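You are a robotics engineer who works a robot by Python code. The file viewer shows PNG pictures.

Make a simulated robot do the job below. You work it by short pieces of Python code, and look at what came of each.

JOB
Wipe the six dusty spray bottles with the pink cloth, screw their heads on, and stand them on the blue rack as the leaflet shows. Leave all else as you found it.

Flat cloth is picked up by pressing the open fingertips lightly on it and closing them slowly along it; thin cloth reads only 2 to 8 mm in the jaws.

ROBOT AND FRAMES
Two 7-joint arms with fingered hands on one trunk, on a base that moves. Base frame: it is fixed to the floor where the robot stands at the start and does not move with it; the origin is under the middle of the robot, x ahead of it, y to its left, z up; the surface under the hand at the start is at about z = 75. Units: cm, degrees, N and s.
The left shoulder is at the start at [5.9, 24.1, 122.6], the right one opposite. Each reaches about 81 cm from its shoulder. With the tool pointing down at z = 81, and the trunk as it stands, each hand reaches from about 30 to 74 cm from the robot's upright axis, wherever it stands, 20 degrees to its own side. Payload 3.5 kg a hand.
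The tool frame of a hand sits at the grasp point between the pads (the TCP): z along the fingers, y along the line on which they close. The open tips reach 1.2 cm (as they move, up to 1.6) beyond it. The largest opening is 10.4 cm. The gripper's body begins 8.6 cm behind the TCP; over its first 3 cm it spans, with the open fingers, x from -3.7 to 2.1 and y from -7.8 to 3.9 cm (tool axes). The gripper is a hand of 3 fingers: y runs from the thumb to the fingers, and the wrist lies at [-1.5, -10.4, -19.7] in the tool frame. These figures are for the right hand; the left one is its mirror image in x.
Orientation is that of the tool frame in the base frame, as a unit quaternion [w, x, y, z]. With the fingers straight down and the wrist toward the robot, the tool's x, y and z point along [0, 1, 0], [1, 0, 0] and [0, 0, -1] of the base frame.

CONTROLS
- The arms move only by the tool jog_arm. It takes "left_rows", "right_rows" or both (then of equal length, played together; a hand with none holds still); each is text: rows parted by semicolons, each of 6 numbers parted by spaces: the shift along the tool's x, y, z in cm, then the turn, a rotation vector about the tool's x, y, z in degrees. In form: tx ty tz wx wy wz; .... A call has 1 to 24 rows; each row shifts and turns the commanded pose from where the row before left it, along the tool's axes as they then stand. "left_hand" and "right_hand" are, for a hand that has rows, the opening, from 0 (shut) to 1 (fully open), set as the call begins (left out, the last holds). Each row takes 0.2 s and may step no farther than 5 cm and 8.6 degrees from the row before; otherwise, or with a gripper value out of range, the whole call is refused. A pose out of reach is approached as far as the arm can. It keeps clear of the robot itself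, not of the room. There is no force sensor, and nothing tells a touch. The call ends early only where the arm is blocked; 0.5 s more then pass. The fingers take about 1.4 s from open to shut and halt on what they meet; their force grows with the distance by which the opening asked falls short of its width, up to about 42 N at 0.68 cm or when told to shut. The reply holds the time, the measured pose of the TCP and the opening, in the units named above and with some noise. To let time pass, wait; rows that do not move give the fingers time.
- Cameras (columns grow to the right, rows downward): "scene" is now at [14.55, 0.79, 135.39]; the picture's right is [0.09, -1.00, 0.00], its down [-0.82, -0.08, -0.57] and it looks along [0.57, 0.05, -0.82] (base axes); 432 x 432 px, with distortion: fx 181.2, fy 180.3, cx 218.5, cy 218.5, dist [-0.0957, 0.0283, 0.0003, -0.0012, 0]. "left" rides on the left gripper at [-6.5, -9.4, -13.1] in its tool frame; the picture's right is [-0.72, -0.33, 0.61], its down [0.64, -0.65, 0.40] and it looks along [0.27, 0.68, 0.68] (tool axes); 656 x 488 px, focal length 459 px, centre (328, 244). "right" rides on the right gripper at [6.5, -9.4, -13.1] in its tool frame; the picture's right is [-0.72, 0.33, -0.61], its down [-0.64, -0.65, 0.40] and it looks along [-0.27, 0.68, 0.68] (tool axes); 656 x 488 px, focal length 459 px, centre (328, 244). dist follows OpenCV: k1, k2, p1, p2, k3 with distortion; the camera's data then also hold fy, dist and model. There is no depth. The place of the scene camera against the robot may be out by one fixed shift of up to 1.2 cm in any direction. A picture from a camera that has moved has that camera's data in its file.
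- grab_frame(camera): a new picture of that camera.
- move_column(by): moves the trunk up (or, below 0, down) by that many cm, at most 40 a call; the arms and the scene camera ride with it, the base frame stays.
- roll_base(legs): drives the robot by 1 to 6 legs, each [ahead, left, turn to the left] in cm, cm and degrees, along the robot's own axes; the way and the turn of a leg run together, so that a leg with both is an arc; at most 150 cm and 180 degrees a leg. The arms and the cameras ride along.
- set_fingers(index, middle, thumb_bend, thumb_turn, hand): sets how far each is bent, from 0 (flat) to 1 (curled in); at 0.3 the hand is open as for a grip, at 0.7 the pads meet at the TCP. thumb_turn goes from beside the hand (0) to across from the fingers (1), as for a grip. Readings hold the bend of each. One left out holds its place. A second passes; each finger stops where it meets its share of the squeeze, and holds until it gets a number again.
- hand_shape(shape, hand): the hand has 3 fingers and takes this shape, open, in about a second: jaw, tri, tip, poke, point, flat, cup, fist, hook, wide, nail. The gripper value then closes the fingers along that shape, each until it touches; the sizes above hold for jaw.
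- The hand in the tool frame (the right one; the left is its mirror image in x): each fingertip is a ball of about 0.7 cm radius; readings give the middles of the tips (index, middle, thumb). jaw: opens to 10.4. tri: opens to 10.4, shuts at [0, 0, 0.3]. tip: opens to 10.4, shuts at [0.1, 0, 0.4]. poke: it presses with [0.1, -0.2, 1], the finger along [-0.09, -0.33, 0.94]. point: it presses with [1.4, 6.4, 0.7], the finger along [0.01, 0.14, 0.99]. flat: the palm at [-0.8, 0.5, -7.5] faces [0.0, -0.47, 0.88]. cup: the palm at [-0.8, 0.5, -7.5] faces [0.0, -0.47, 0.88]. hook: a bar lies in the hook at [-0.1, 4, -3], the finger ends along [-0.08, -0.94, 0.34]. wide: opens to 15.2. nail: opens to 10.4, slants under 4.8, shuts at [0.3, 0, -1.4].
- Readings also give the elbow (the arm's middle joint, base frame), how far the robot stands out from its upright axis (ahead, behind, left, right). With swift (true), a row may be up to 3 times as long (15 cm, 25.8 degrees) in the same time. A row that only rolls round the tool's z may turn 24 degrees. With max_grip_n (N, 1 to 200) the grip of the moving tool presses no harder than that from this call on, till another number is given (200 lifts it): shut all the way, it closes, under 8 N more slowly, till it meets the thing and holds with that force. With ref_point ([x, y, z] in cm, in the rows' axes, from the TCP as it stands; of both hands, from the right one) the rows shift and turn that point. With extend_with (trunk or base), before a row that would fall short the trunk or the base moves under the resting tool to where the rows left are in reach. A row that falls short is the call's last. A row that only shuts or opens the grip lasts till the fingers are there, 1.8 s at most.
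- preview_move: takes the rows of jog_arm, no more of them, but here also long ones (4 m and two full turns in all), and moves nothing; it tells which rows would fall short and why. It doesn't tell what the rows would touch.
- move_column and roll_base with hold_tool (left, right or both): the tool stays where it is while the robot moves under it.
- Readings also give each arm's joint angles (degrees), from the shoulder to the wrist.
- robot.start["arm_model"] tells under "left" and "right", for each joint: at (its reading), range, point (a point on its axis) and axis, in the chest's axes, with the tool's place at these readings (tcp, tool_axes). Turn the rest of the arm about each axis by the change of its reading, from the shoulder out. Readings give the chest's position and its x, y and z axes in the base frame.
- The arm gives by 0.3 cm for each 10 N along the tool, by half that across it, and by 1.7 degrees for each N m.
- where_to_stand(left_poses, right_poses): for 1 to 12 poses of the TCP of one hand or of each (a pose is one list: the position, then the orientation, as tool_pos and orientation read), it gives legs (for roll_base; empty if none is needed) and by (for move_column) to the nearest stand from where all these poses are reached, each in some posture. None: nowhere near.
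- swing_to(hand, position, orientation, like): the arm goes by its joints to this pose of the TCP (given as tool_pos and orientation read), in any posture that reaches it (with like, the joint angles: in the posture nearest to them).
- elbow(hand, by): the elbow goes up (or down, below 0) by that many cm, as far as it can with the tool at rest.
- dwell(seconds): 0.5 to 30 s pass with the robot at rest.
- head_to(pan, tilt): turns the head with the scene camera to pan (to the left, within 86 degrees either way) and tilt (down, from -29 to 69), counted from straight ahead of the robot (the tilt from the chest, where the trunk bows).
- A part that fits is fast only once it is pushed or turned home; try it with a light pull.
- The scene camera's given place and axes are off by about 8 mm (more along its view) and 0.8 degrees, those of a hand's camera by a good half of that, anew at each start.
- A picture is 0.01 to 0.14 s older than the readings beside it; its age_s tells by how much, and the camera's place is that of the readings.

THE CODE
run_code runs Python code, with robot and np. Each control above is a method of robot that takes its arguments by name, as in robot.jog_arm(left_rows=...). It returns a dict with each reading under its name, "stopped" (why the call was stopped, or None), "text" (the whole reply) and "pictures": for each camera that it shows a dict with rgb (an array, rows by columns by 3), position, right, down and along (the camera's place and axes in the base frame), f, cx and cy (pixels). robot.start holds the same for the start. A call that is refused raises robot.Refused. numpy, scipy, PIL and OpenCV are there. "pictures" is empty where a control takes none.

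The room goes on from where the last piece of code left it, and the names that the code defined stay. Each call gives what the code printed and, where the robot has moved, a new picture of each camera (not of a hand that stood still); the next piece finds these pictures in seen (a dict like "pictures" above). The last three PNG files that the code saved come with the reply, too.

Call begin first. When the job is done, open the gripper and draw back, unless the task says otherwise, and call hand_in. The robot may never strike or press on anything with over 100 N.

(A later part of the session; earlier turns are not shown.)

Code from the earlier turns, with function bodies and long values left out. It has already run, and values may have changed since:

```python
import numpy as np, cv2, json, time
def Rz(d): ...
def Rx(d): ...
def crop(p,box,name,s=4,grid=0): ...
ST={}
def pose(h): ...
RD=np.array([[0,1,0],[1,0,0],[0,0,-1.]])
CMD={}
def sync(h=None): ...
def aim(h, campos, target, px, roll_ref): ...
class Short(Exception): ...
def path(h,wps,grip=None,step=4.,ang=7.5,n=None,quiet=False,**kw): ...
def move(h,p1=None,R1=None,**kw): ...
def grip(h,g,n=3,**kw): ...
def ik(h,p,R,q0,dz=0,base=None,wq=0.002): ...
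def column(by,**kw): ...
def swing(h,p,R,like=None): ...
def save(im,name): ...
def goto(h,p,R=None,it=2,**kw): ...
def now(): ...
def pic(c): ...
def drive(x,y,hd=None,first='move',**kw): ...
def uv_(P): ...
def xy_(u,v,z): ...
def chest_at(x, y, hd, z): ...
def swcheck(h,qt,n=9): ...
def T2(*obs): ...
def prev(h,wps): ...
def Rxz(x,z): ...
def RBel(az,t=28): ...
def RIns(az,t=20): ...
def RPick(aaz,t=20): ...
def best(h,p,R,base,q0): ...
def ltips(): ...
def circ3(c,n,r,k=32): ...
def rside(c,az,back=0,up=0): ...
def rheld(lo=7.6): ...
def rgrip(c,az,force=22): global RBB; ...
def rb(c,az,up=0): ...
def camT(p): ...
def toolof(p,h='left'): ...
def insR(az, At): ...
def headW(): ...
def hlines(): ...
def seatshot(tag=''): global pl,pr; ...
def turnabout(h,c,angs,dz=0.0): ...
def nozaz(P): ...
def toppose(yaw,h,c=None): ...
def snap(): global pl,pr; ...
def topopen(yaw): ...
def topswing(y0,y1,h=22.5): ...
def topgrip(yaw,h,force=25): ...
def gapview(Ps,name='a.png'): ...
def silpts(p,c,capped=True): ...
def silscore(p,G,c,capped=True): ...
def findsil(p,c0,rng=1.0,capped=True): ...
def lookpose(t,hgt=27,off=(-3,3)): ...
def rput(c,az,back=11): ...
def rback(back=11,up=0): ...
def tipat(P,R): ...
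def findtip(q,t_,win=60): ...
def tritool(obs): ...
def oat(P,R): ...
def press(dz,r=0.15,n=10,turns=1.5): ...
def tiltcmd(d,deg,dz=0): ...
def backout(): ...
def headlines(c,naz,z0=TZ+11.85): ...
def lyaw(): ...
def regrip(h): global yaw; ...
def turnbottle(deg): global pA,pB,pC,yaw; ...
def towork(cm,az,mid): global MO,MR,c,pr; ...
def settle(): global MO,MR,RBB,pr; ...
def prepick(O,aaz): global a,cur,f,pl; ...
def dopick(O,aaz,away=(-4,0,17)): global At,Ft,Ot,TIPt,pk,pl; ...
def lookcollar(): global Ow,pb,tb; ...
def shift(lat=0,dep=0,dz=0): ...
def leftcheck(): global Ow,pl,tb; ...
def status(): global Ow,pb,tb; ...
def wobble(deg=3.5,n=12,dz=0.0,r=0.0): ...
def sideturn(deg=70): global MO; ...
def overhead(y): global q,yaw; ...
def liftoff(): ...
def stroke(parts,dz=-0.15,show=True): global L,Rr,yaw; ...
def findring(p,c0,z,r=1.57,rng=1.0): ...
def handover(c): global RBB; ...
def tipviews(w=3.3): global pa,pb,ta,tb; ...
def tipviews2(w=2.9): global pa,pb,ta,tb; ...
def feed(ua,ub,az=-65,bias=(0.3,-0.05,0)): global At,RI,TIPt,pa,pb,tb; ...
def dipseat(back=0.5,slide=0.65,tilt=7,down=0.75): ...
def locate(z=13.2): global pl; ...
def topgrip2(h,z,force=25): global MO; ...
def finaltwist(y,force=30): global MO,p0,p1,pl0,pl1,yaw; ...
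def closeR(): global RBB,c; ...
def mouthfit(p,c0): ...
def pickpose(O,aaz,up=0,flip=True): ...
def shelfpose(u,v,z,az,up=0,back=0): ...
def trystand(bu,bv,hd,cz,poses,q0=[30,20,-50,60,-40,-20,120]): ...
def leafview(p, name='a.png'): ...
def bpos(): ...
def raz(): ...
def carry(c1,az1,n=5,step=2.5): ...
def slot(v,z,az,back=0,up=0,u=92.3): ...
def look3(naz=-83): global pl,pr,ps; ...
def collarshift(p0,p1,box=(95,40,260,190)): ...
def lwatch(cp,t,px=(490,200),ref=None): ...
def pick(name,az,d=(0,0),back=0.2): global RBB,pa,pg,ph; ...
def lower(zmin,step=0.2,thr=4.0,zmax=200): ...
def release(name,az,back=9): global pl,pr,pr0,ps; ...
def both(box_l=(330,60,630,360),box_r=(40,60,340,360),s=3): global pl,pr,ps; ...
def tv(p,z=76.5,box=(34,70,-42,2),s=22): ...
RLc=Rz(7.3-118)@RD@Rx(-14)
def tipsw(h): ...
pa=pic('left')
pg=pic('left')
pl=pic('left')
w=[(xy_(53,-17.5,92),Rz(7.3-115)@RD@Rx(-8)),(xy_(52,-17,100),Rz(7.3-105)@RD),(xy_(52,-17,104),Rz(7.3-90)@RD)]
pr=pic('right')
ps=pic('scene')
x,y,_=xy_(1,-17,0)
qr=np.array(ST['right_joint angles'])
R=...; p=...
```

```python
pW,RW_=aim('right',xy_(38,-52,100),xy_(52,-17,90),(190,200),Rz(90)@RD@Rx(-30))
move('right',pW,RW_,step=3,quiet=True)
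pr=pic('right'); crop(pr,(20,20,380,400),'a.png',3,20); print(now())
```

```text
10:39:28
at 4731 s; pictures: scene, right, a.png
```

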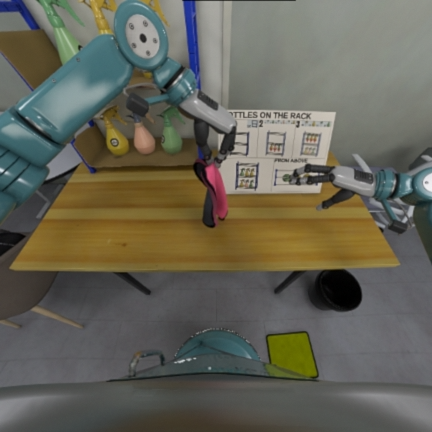

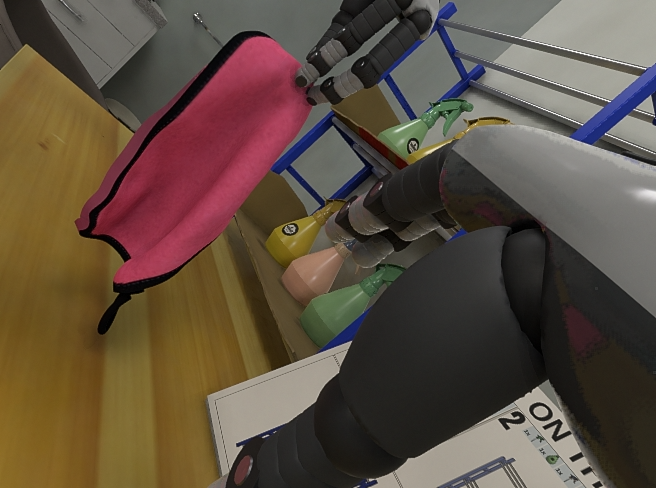

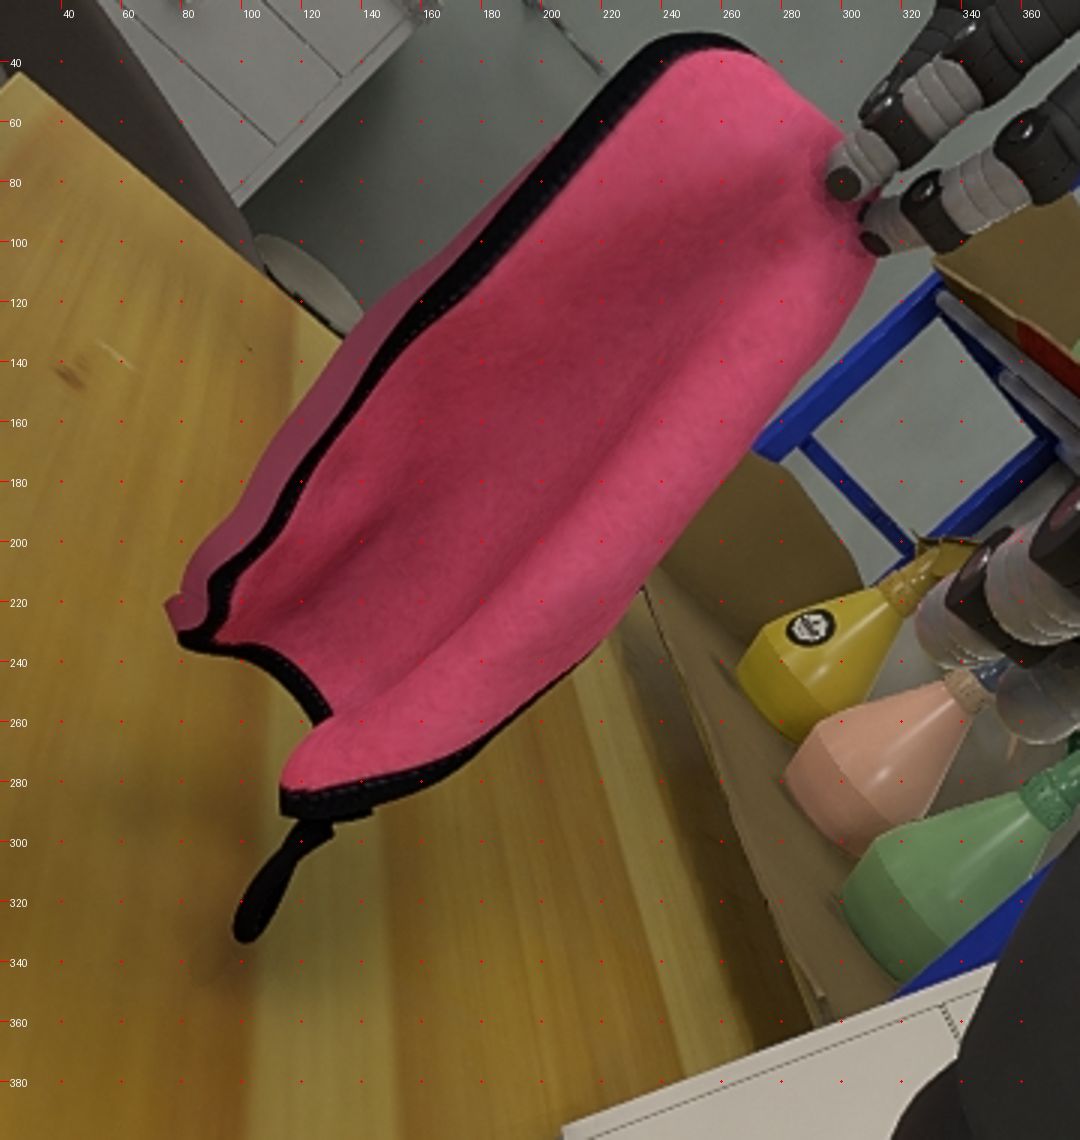

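```python
def LR(yw,tl=0): return Rz(7.3+yw)@RD@Rx(-tl)
w=[(xy_(55,-13,104),LR(-60)),(xy_(60,-10,104),LR(-30,5)),(xy_(67,-8,103),LR(0,10))]
path('left',w,step=3,quiet=True); print(ST['left_joint angles'])
pW,RW_=aim('right',xy_(38,-46,100),xy_(58,-8,84),(190,200),pose('right')[1]); move('right',pW,RW_,step=3,quiet=True)
p1=pic('right')
w=[(xy_(67,-8,99.5),LR(0,10)),(xy_(62,-8,96),LR(0,12)),(xy_(56,-8,90.5),LR(0,18))]
path('left',w,step=2,quiet=True); p2=pic('right'); ps=pic('scene')
save(np.hstack([p1['rgb'],p2['rgb']]),'a.png'); print(now(),ST['left_fingertips'])
```

```text
[92.3, 22.4, -71.4, 86.3, 41.3, -81.2, 59.6]
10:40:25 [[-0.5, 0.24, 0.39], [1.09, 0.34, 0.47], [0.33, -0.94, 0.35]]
at 4741 s; pictures: scene, right, left, a.png
```

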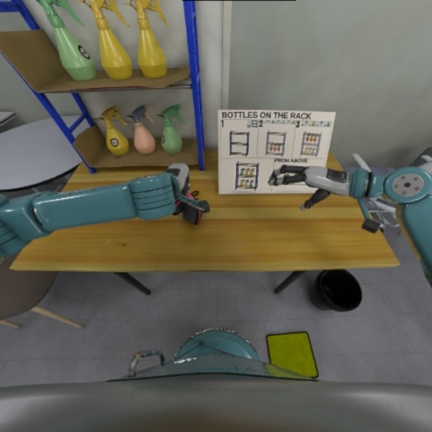

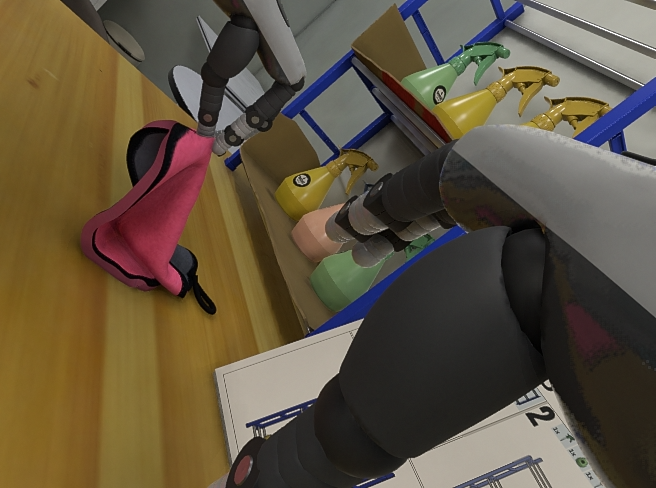

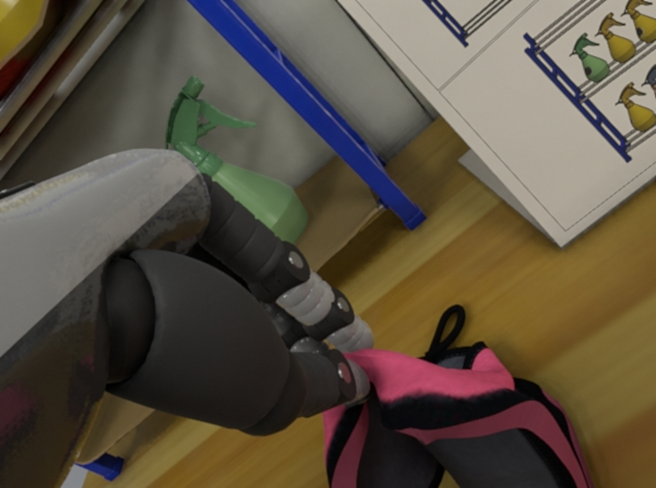

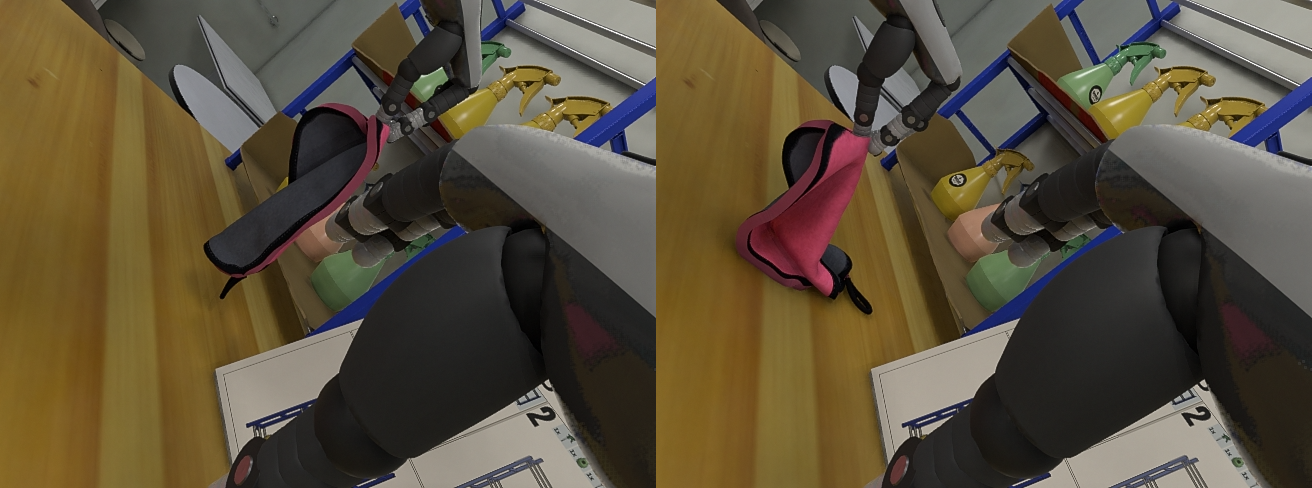

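```python
w=[(xy_(49,-8,85),LR(0,22)),(xy_(43,-8,80),LR(0,26)),(xy_(40,-8,77.5),LR(0,28))]
path('left',w,step=2,quiet=True); p1=pic('left')
p2=pic('right'); save(np.hstack([p1['rgb'],p2['rgb']]),'a.png'); print(now(),ST['left_fingertips'])
```

```text
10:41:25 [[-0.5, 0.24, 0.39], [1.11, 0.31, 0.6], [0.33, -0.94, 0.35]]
at 4749 s; pictures: scene, left, a.png
```

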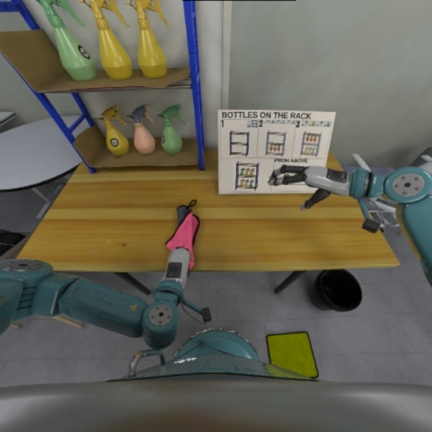

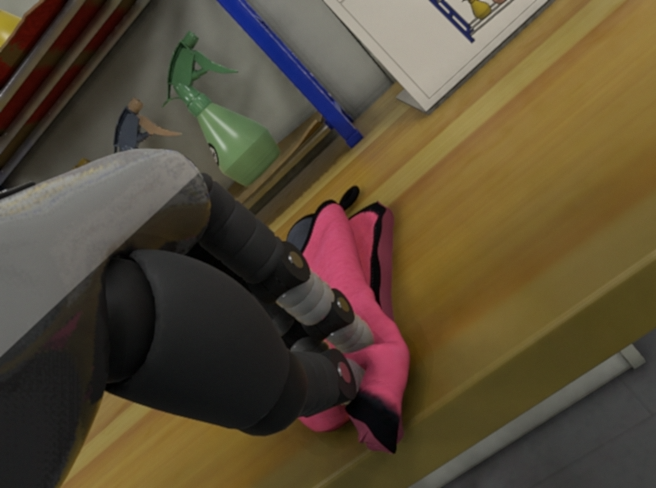

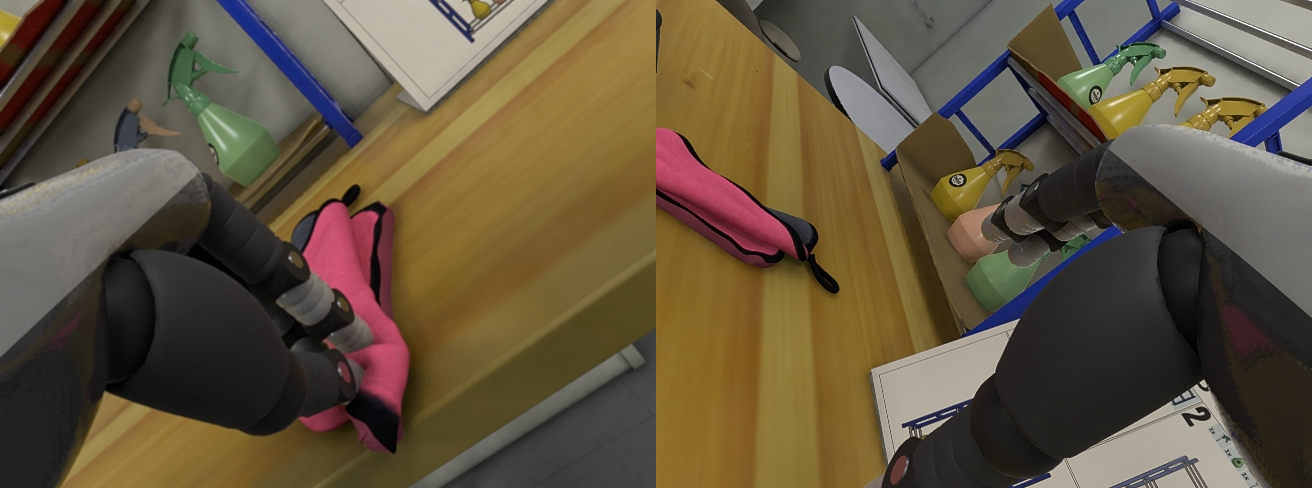

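```python
p,R=CMD['left']; move('left',p+xy_(2,0,-0.3),R,step=1,quiet=True)
grip('left',0.5,n=3); sync('left')
p,R=CMD['left']; move('left',p+xy_(0,0,5),R,step=1.5,quiet=True); pa=pic('left')
move('left',xy_(42,2,94),LR(-20,5),step=3,quiet=True)
def overview(c=(52,-8),hgt=30):
    global pl,pr,ps
    pL,RL=aim('left',xy_(c[0]-9,c[1]+16,76+hgt),xy_(c[0],c[1],76),(490,230),Rz(-30)@RD)
    pR,RR=aim('right',xy_(c[0]-9,c[1]-16,76+hgt),xy_(c[0],c[1],76),(170,230),Rz(45)@RD)
    for h,p,R,q0 in (('left',pL,RL,[58,15,-58,70,72,-62,-14]),('right',pR,RR,[52,35,-50,69,75,-66,-23])):
        try: move(h,p,R,step=3,quiet=True)
        except Short as e:
            q=ik(h,p,R,q0)[0]; swcheck(h,q); swing(h,p,R,like=list(q))
    pl=pic('left'); pr=pic('right'); ps=pic('scene')
    box=(34,72,int(c[1]-20),int(c[1]+20))
    save(np.hstack([tv(pl,76,box,24),tv(pr,76,box,24)]),'a.png')
overview(); print(now())
```

```text
left gap 5.58 tips [[-0.61, 3.25, 0.43], [1.06, 3.27, 0.41], [0.02, -3.38, 0.18]] bend [0.5, 0.5, 0.45, 1.0]
Traceback (most recent call last):
  File "code565", line 4, in <module>
    move('left',xy_(42,2,94),LR(-20,5),step=3,quiet=True)
    ~~~~^^^^^^^^^^^^^^^^^^^^^^^^^^^^^^^^^^^^^^^^^^^^^^^^^
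Short: chunk 0: left hand would fall short: row 3, 4, 5, 6 (row 3: joint 4 at its end (1 is at the shoulder); short by 1.7 cm and 3.0 degrees; the last pose is in reach with the trunk moved by 5.0 cm; with extend_with the robot looks for a place from which the rows are in reach)
left fingertips at the last pose, as now bent (base frame): [[44.4, 6.0, 93.5], [44.8, 7.6, 93.5], [38.1, 8.1, 93.0]]
at 4757 s; pictures: scene, left
```

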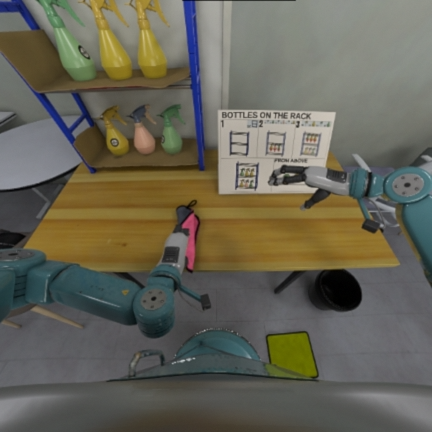

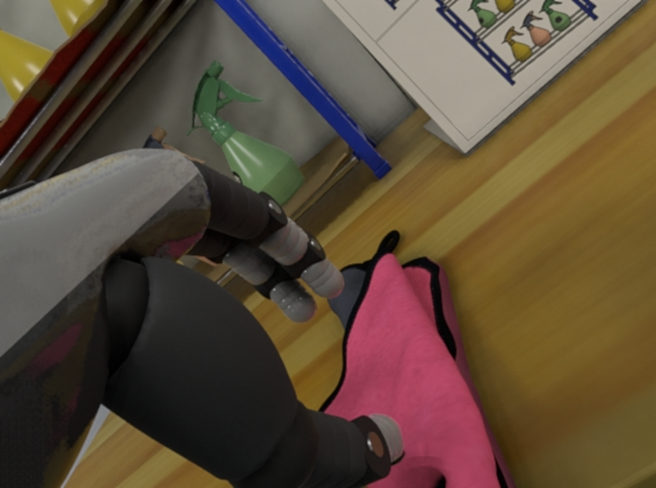

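```python
column(9); sync('right'); sync('left')
x,y,_=xy_(0,-10,0); drive(x,y,7.3); sync('right'); sync('left')
def overview(c=(52,-8),hgt=30):
    global pl,pr,ps
    pL,RL=aim('left',xy_(c[0]-9,c[1]+16,76+hgt),xy_(c[0],c[1],76),(490,230),Rz(-30)@RD)
    pR,RR=aim('right',xy_(c[0]-9,c[1]-16,76+hgt),xy_(c[0],c[1],76),(170,230),Rz(45)@RD)
    for h,p,R,q0 in (('left',pL,RL,[58,15,-58,70,72,-62,-14]),('right',pR,RR,[52,35,-50,69,75,-66,-23])):
        try: move(h,p,R,step=3,quiet=True)
        except Short as e:
            q=ik(h,p,R,q0)[0]; swcheck(h,q); swing(h,p,R,like=list(q))
    pl=pic('left'); pr=pic('right'); ps=pic('scene')
    box=(34,72,int(c[1]-20),int(c[1]+20))
    save(np.hstack([tv(pl,76,box,24),tv(pr,76,box,24)]),'a.png')
overview(); print(now())
```

```text
chest [6.56, -16.15, 125.48] [0.9883, 0.1221, -0.0912] L [42.52 -2.67 91.14] R [ 55.02 -29.01 103.28]
base [1.6, -9.73, 7.8] L [40.72  4.24 91.12] R [ 53.25 -21.98 103.26]
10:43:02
at 4767 s; pictures: scene, right, left, a.png
```

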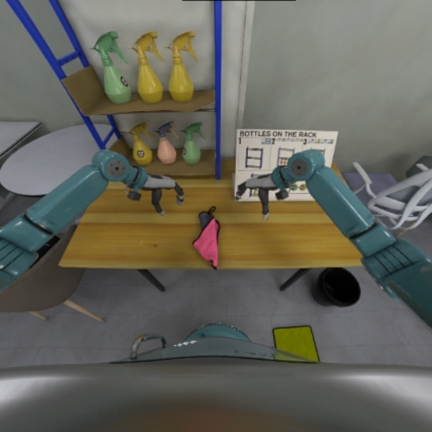

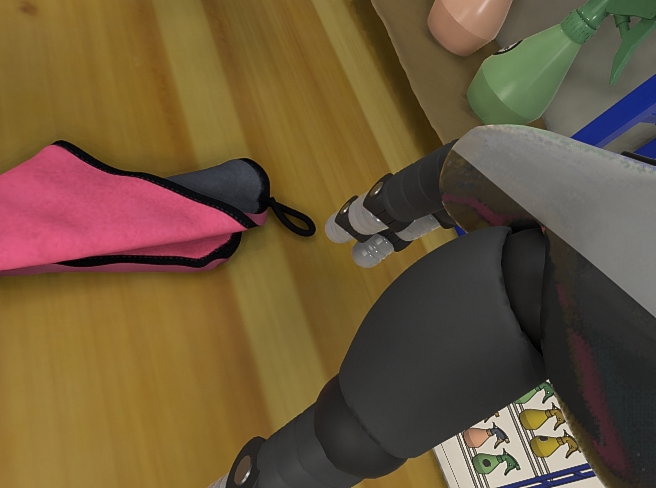

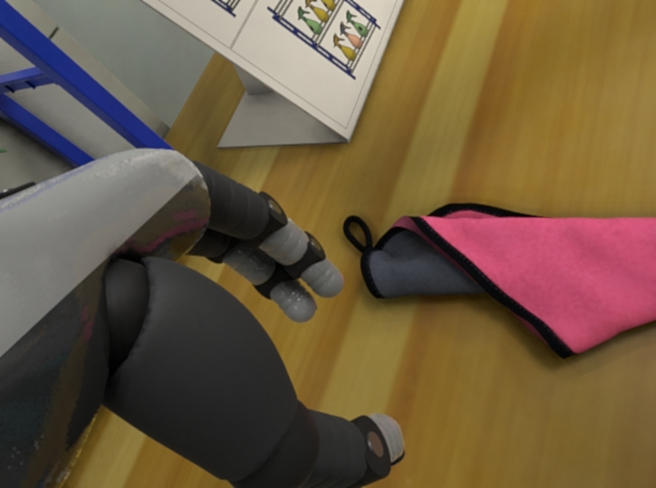

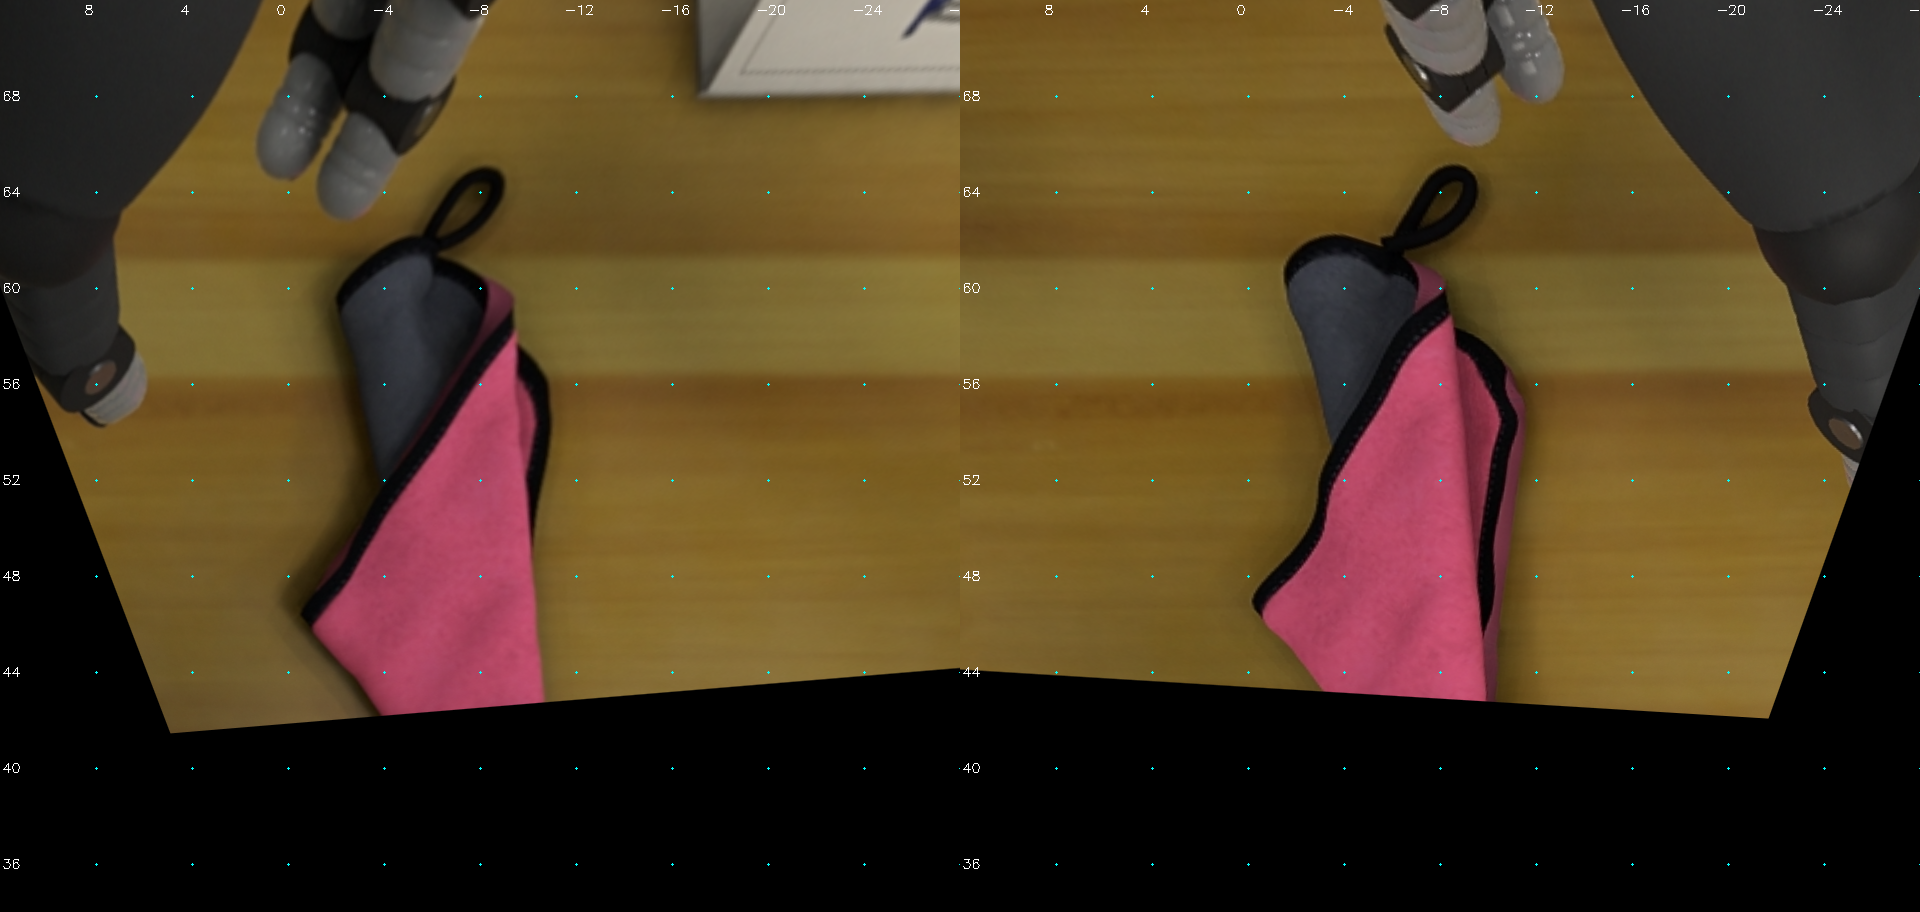

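```python
overview((46,-7),30); print(ST['left_joint angles'],ST['right_joint angles'])
```

```text
[45.1, 45.3, -49.9, 104.7, 66.4, -64.1, 3.2] [38.6, 29.6, -39.6, 103.9, 53.7, -76.0, 3.7]
at 4769 s; pictures: scene, right, left, a.png
```

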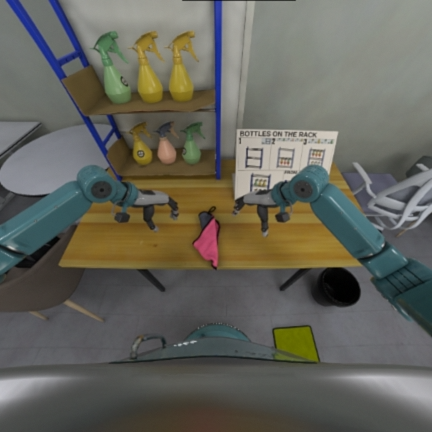

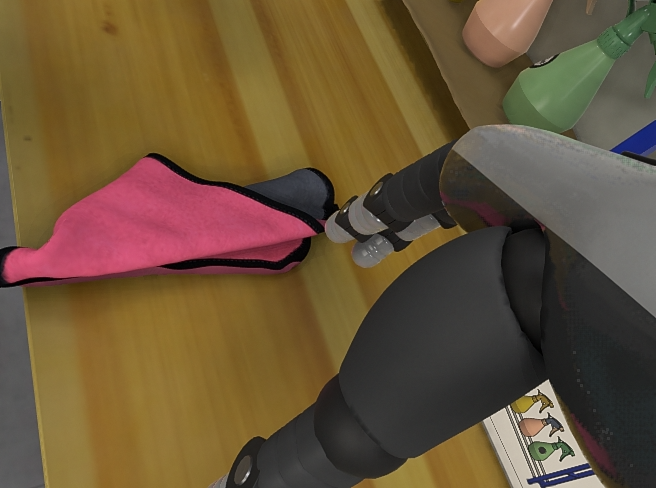

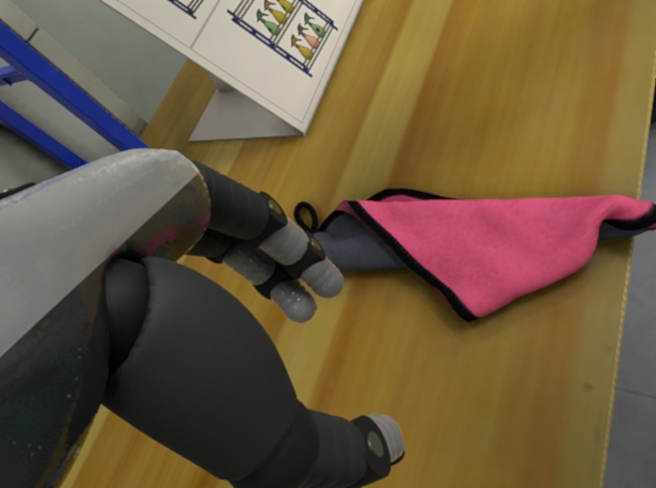

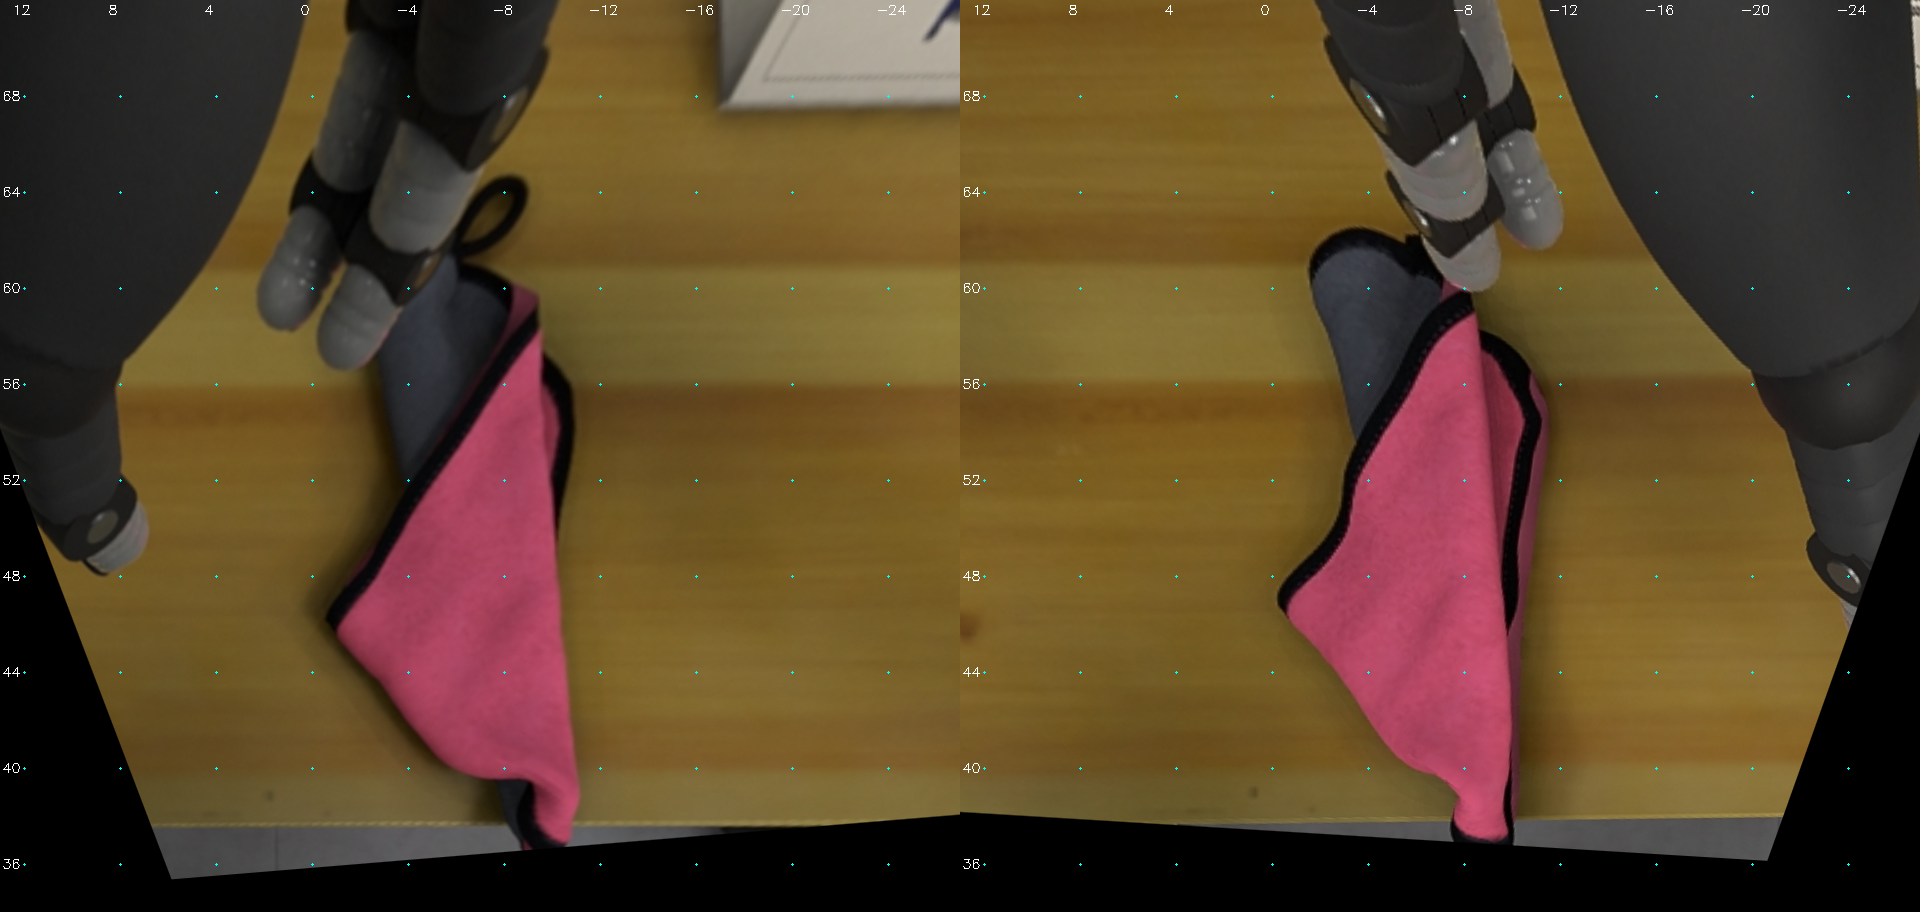

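```python
x,y,_=xy_(-13,-4,0); drive(x,y,7.3); sync('right'); sync('left')
RA=Rz(7.3+5)@RD@Rx(-55)
qr=np.array(ST['right_joint angles'])
for cz in (125,118):
    base=chest_at(*ST['robot x, y, heading'],cz); q=np.array([10,10,-30,100,-30,-80,100.])
    for P,R in [((32,-9.5,82),RA),((37.2,-9,76),RA),((44,-10,92),LR(5,25)),((46,-12,106),LR(5,0))]:
        q,e,m=ik('right',xy_(*P),R,q,base=base); print(cz,P,q.round(0),round(e,2),round(m))
q=ik('right',xy_(31,-12,86),RA,[10,10,-30,100,-30,-80,100.])[0]; swcheck('right',q); print(uv_(pose('left')[0]),uv_(pose('right')[0]))
```

```text
base [-12.92, -5.61, 7.0] L [30.95 15.76 91.29] R [ 34.02 -10.27  91.48]
125 (32, -9.5, 82) [ 12.  18. -64.  86. -89. -58. 112.] 0.0 41
125 (37.2, -9, 76) [ 24.   9. -72.  56. -91. -60. 131.] 0.0 32
125 (44, -10, 92) [ 40.  18. -55.  99. -12. -65.  58.] 0.0 41
125 (46, -12, 106) [ 85.  23. -73.  88.  49. -82.  56.] 0.0 33
118 (32, -9.5, 82) [ 11.  22. -61. 106. -82. -57.  95.] 0.0 38
118 (37.2, -9, 76) [ 19.  16. -62.  84. -87. -54. 110.] 0.0 39
118 (44, -10, 92) [ 41.  14. -46. 111.  -9. -77.  46.] 0.0 33
118 (46, -12, 106) [101.  25. -78.  92.  60. -85.  60.] 0.0 30
0.0 [ 46. -10.  91.] | 0.12 [ 48. -13.  87.] | 0.25 [ 49. -15.  84.] | 0.38 [ 50. -16.  82.] | 0.5 [ 50. -17.  82.] | 0.62 [ 50. -17.  82.] | 0.75 [ 50. -15.  83.] | 0.88 [ 48. -12.  84.] | 1.0 [45. -8. 86.] | 
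[32.69 11.71 91.29] [ 32.43 -14.5   91.48]
at 4772 s; pictures: scene, right, left
```

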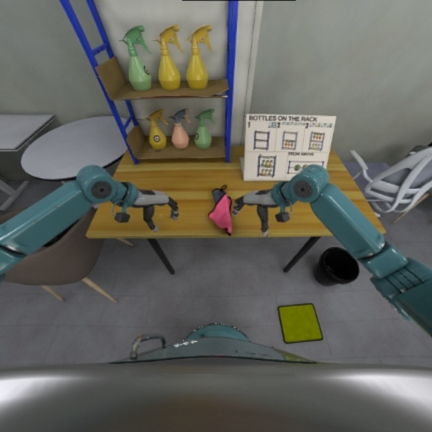

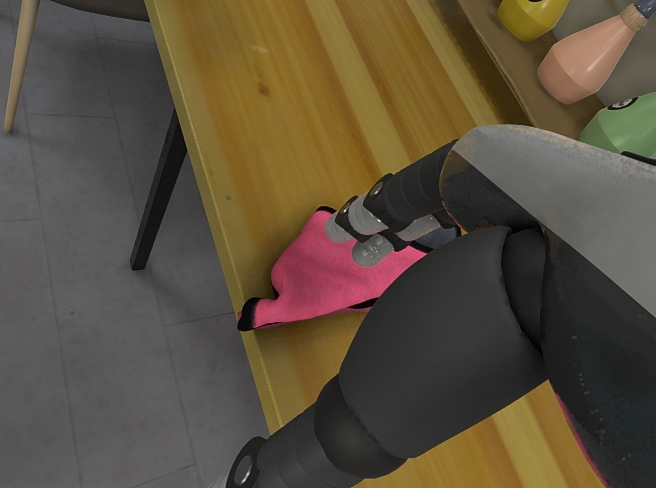

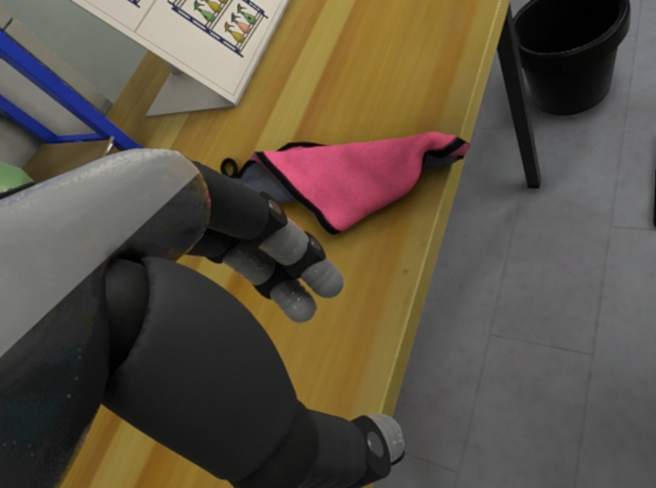

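```python
pl=pic('left'); pr=pic('right')
print(uv_(T2((pl,468,150),(pr,238,322))[0]), T2((pl,468,150),(pr,238,322))[1])
crop(pl,(400,110,500,190),'l.png',8,10)
grip('right',0.35,n=3); sync('right')
q=ik('right',xy_(30,-12,90),RA,[10,20,-60,95,-85,-58,105.])[0]; swcheck('right',q)
swing('right',xy_(30,-12,90),RA,like=list(q))
move('right',xy_(32.5,-9.8,79.5),RA,step=2.5,quiet=True)
pr=pic('right'); pl=pic('left'); print([uv_(w) for w in tipsw('right')])
crop(pr,(100,100,420,420),'r.png',3,20)
```

```text
[36.32 -9.35 76.17] [[-1.9, -0.4], [-2.2, 0.6]]
right gap 3.74 tips [[0.59, 2.5, 0.44], [-1.12, 2.58, 0.38], [-0.02, -2.66, 0.25]] bend [0.56, 0.56, 0.56, 1.0]
0.0 [ 46. -10.  91.] | 0.12 [ 48. -12.  88.] | 0.25 [ 49. -14.  85.] | 0.38 [ 49. -15.  84.] | 0.5 [ 50. -16.  83.] | 0.62 [ 49. -15.  84.] | 0.75 [ 48. -14.  86.] | 0.88 [ 46. -11.  88.] | 1.0 [44. -8. 90.] | 
right swung to [31.24 -8.04 90.1 ] (array([-0.04,  0.05,  0.1 ]), np.float64(0.27965979282602993)) [5.7, 25.5, -58.2, 108.7, -80.9, -54.7, 94.8]
[array([34.39, -9.12, 81.25]), array([ 34.54, -10.82,  81.34]), array([31.34, -9.99, 77.13])]
at 4781 s; pictures: scene, right, l.png, r.png
```

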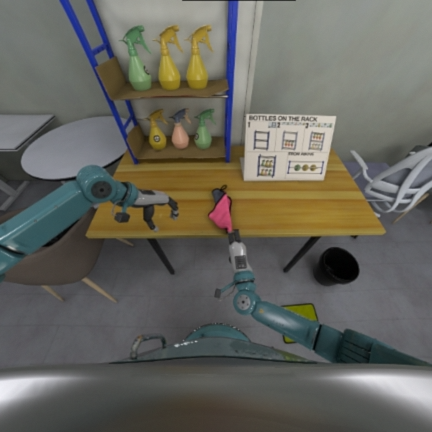

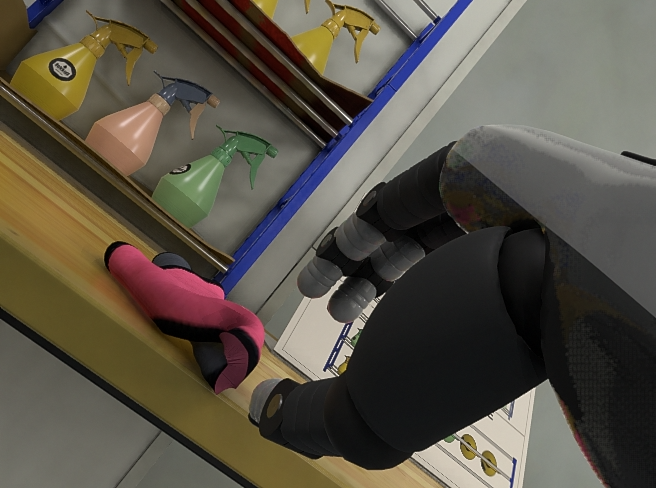

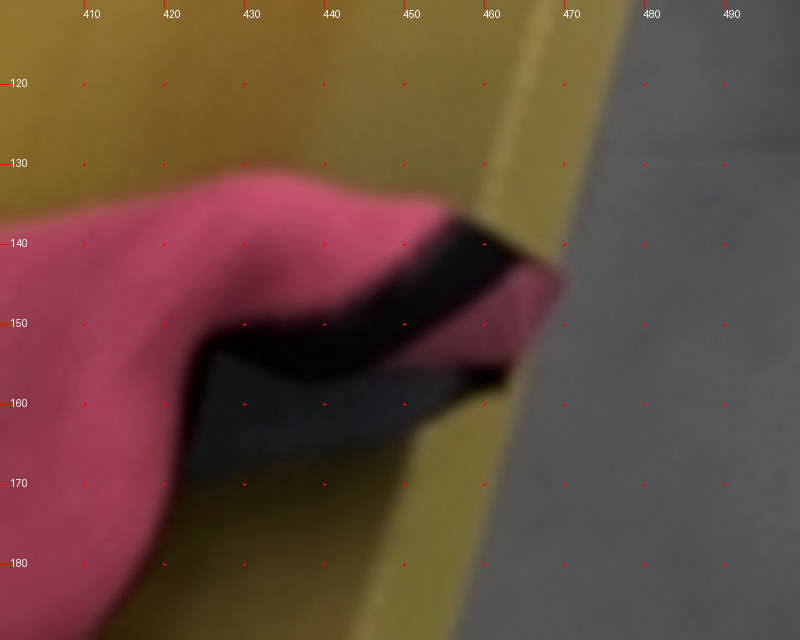

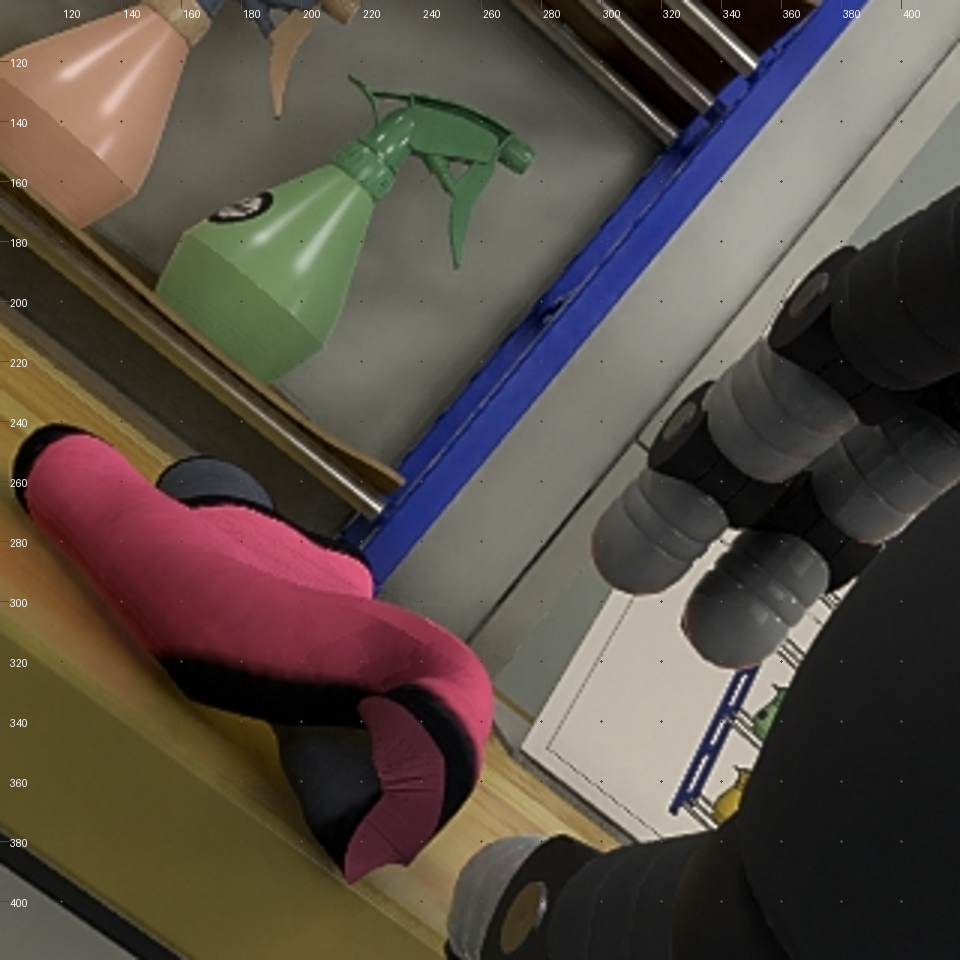

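```python
for n,a,b in [('upper',(447,154),(217,333)),('lower',(463,158),(213,392)),('apex',(468,145),(232,387)),('top',(457,137),(245,330))]:
    r=T2((pl,*a),(pr,*b)); print(n,uv_(r[0]),r[1])
RA2=RBel(7.3+3,42)
q=ik('right',xy_(32.5,-9.8,81),RA2,[0,10,-30,100,-50,-70,140.]); print(q); swcheck('right',q[0])
print(ik('right',xy_(37.5,-9.8,76.9),RA2,q[0]))
```

```text
upper [37.31 -7.95 77.19] [[-0.2, 2.1], [4.0, 0.1]]
lower [36.78 -9.25 75.17] [[-0.1, 0.3], [0.7, 0.0]]
apex [36.32 -9.78 75.97] [[-0.3, 2.2], [4.4, -0.0]]
top [36.47 -8.76 78.14] [[-0.4, 3.2], [6.0, 0.1]]
(array([  9.04, -14.28, -40.89,  75.86, -65.93, -84.43, 150.14]), np.float64(0.0026323914255811025), 8.718880931201767)
0.0 [46. -6. 79.] | 0.12 [47. -6. 81.] | 0.25 [48. -6. 81.] | 0.38 [48. -6. 82.] | 0.5 [49. -6. 82.] | 0.62 [48. -6. 82.] | 0.75 [48. -6. 82.] | 0.88 [47. -6. 82.] | 1.0 [46. -6. 81.] | 
(array([ 21.45, -16.81, -39.29,  52.35, -61.67, -77.92, 161.25]), np.float64(0.00440466587089014), 6.186847093483994)
at 4781 s; pictures: none, as the robot has not moved
```

```python
move('right',xy_(29,-14,86),RA,step=3,quiet=True)
x,y,_=xy_(-11,6,0); drive(x,y,7.3); sync('right'); sync('left')
column(-4); sync('right'); sync('left')
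q=ik('right',xy_(31,-9.8,83),RA2,[0,0,-35,100,-55,-80,145.])[0]; print(q); swcheck('right',q)
swing('right',xy_(31,-9.8,83),RA2,like=list(q))
grip('right',0.25,n=2); sync('right')
goto('right',xy_(34,-9.7,77.6),RA2,it=1,step=1.5)
pL,RL=aim('left',xy_(30,12,98),xy_(38,-9,77),(480,200),pose('left')[1]); move('left',pL,RL,step=3,quiet=True)
pr=pic('right'); pl=pic('left'); print([uv_(w) for w in tipsw('right')])
crop(pr,(150,180,400,430),'r.png',4,20); crop(pl,(380,100,620,320),'l.png',4,20)
```

```text
base [-10.96, 4.22, 7.2] L [32.06 26.21 91.4 ] R [32.03  0.13 85.81]
chest [-6.89, 4.79, 121.5] [0.9845, 0.1278, -0.12] L [32.12 26.08 87.41] R [32.07  0.25 81.75]
[ -7.07  -4.86 -33.43 112.26 -66.09 -81.93 130.78]
0.0 [42. -9. 82.] | 0.12 [ 43. -10.  83.] | 0.25 [ 44. -11.  84.] | 0.38 [ 44. -12.  85.] | 0.5 [ 44. -13.  85.] | 0.62 [ 44. -14.  85.] | 0.75 [ 43. -15.  84.] | 0.88 [ 42. -15.  84.] | 1.0 [ 41. -15.  83.] | 
right swung to [31.96 -5.77 83.08] (array([-0.03,  0.01,  0.08]), np.float64(0.10696246189146812)) [0.5, 4.7, -42.5, 112.0, -58.4, -93.3, 136.8]
right gap 2.44 tips [[0.54, 1.86, 0.38], [-1.07, 1.97, 0.41], [-0.01, -1.86, 0.32]] bend [0.61, 0.6, 0.61, 1.0]
right goto [34.99 -5.3  77.58] err [ 0.03  0.   -0.02] 0.1 q [4.7, 3.6, -40.8, 97.0, -56.1, -86.1, 145.4]
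[array([ 34.93, -11.68,  77.77]), array([ 33.75, -11.7 ,  76.5 ]), array([34.21, -7.54, 77.4 ])]
at 4796 s; pictures: scene, right, left, r.png, l.png
```

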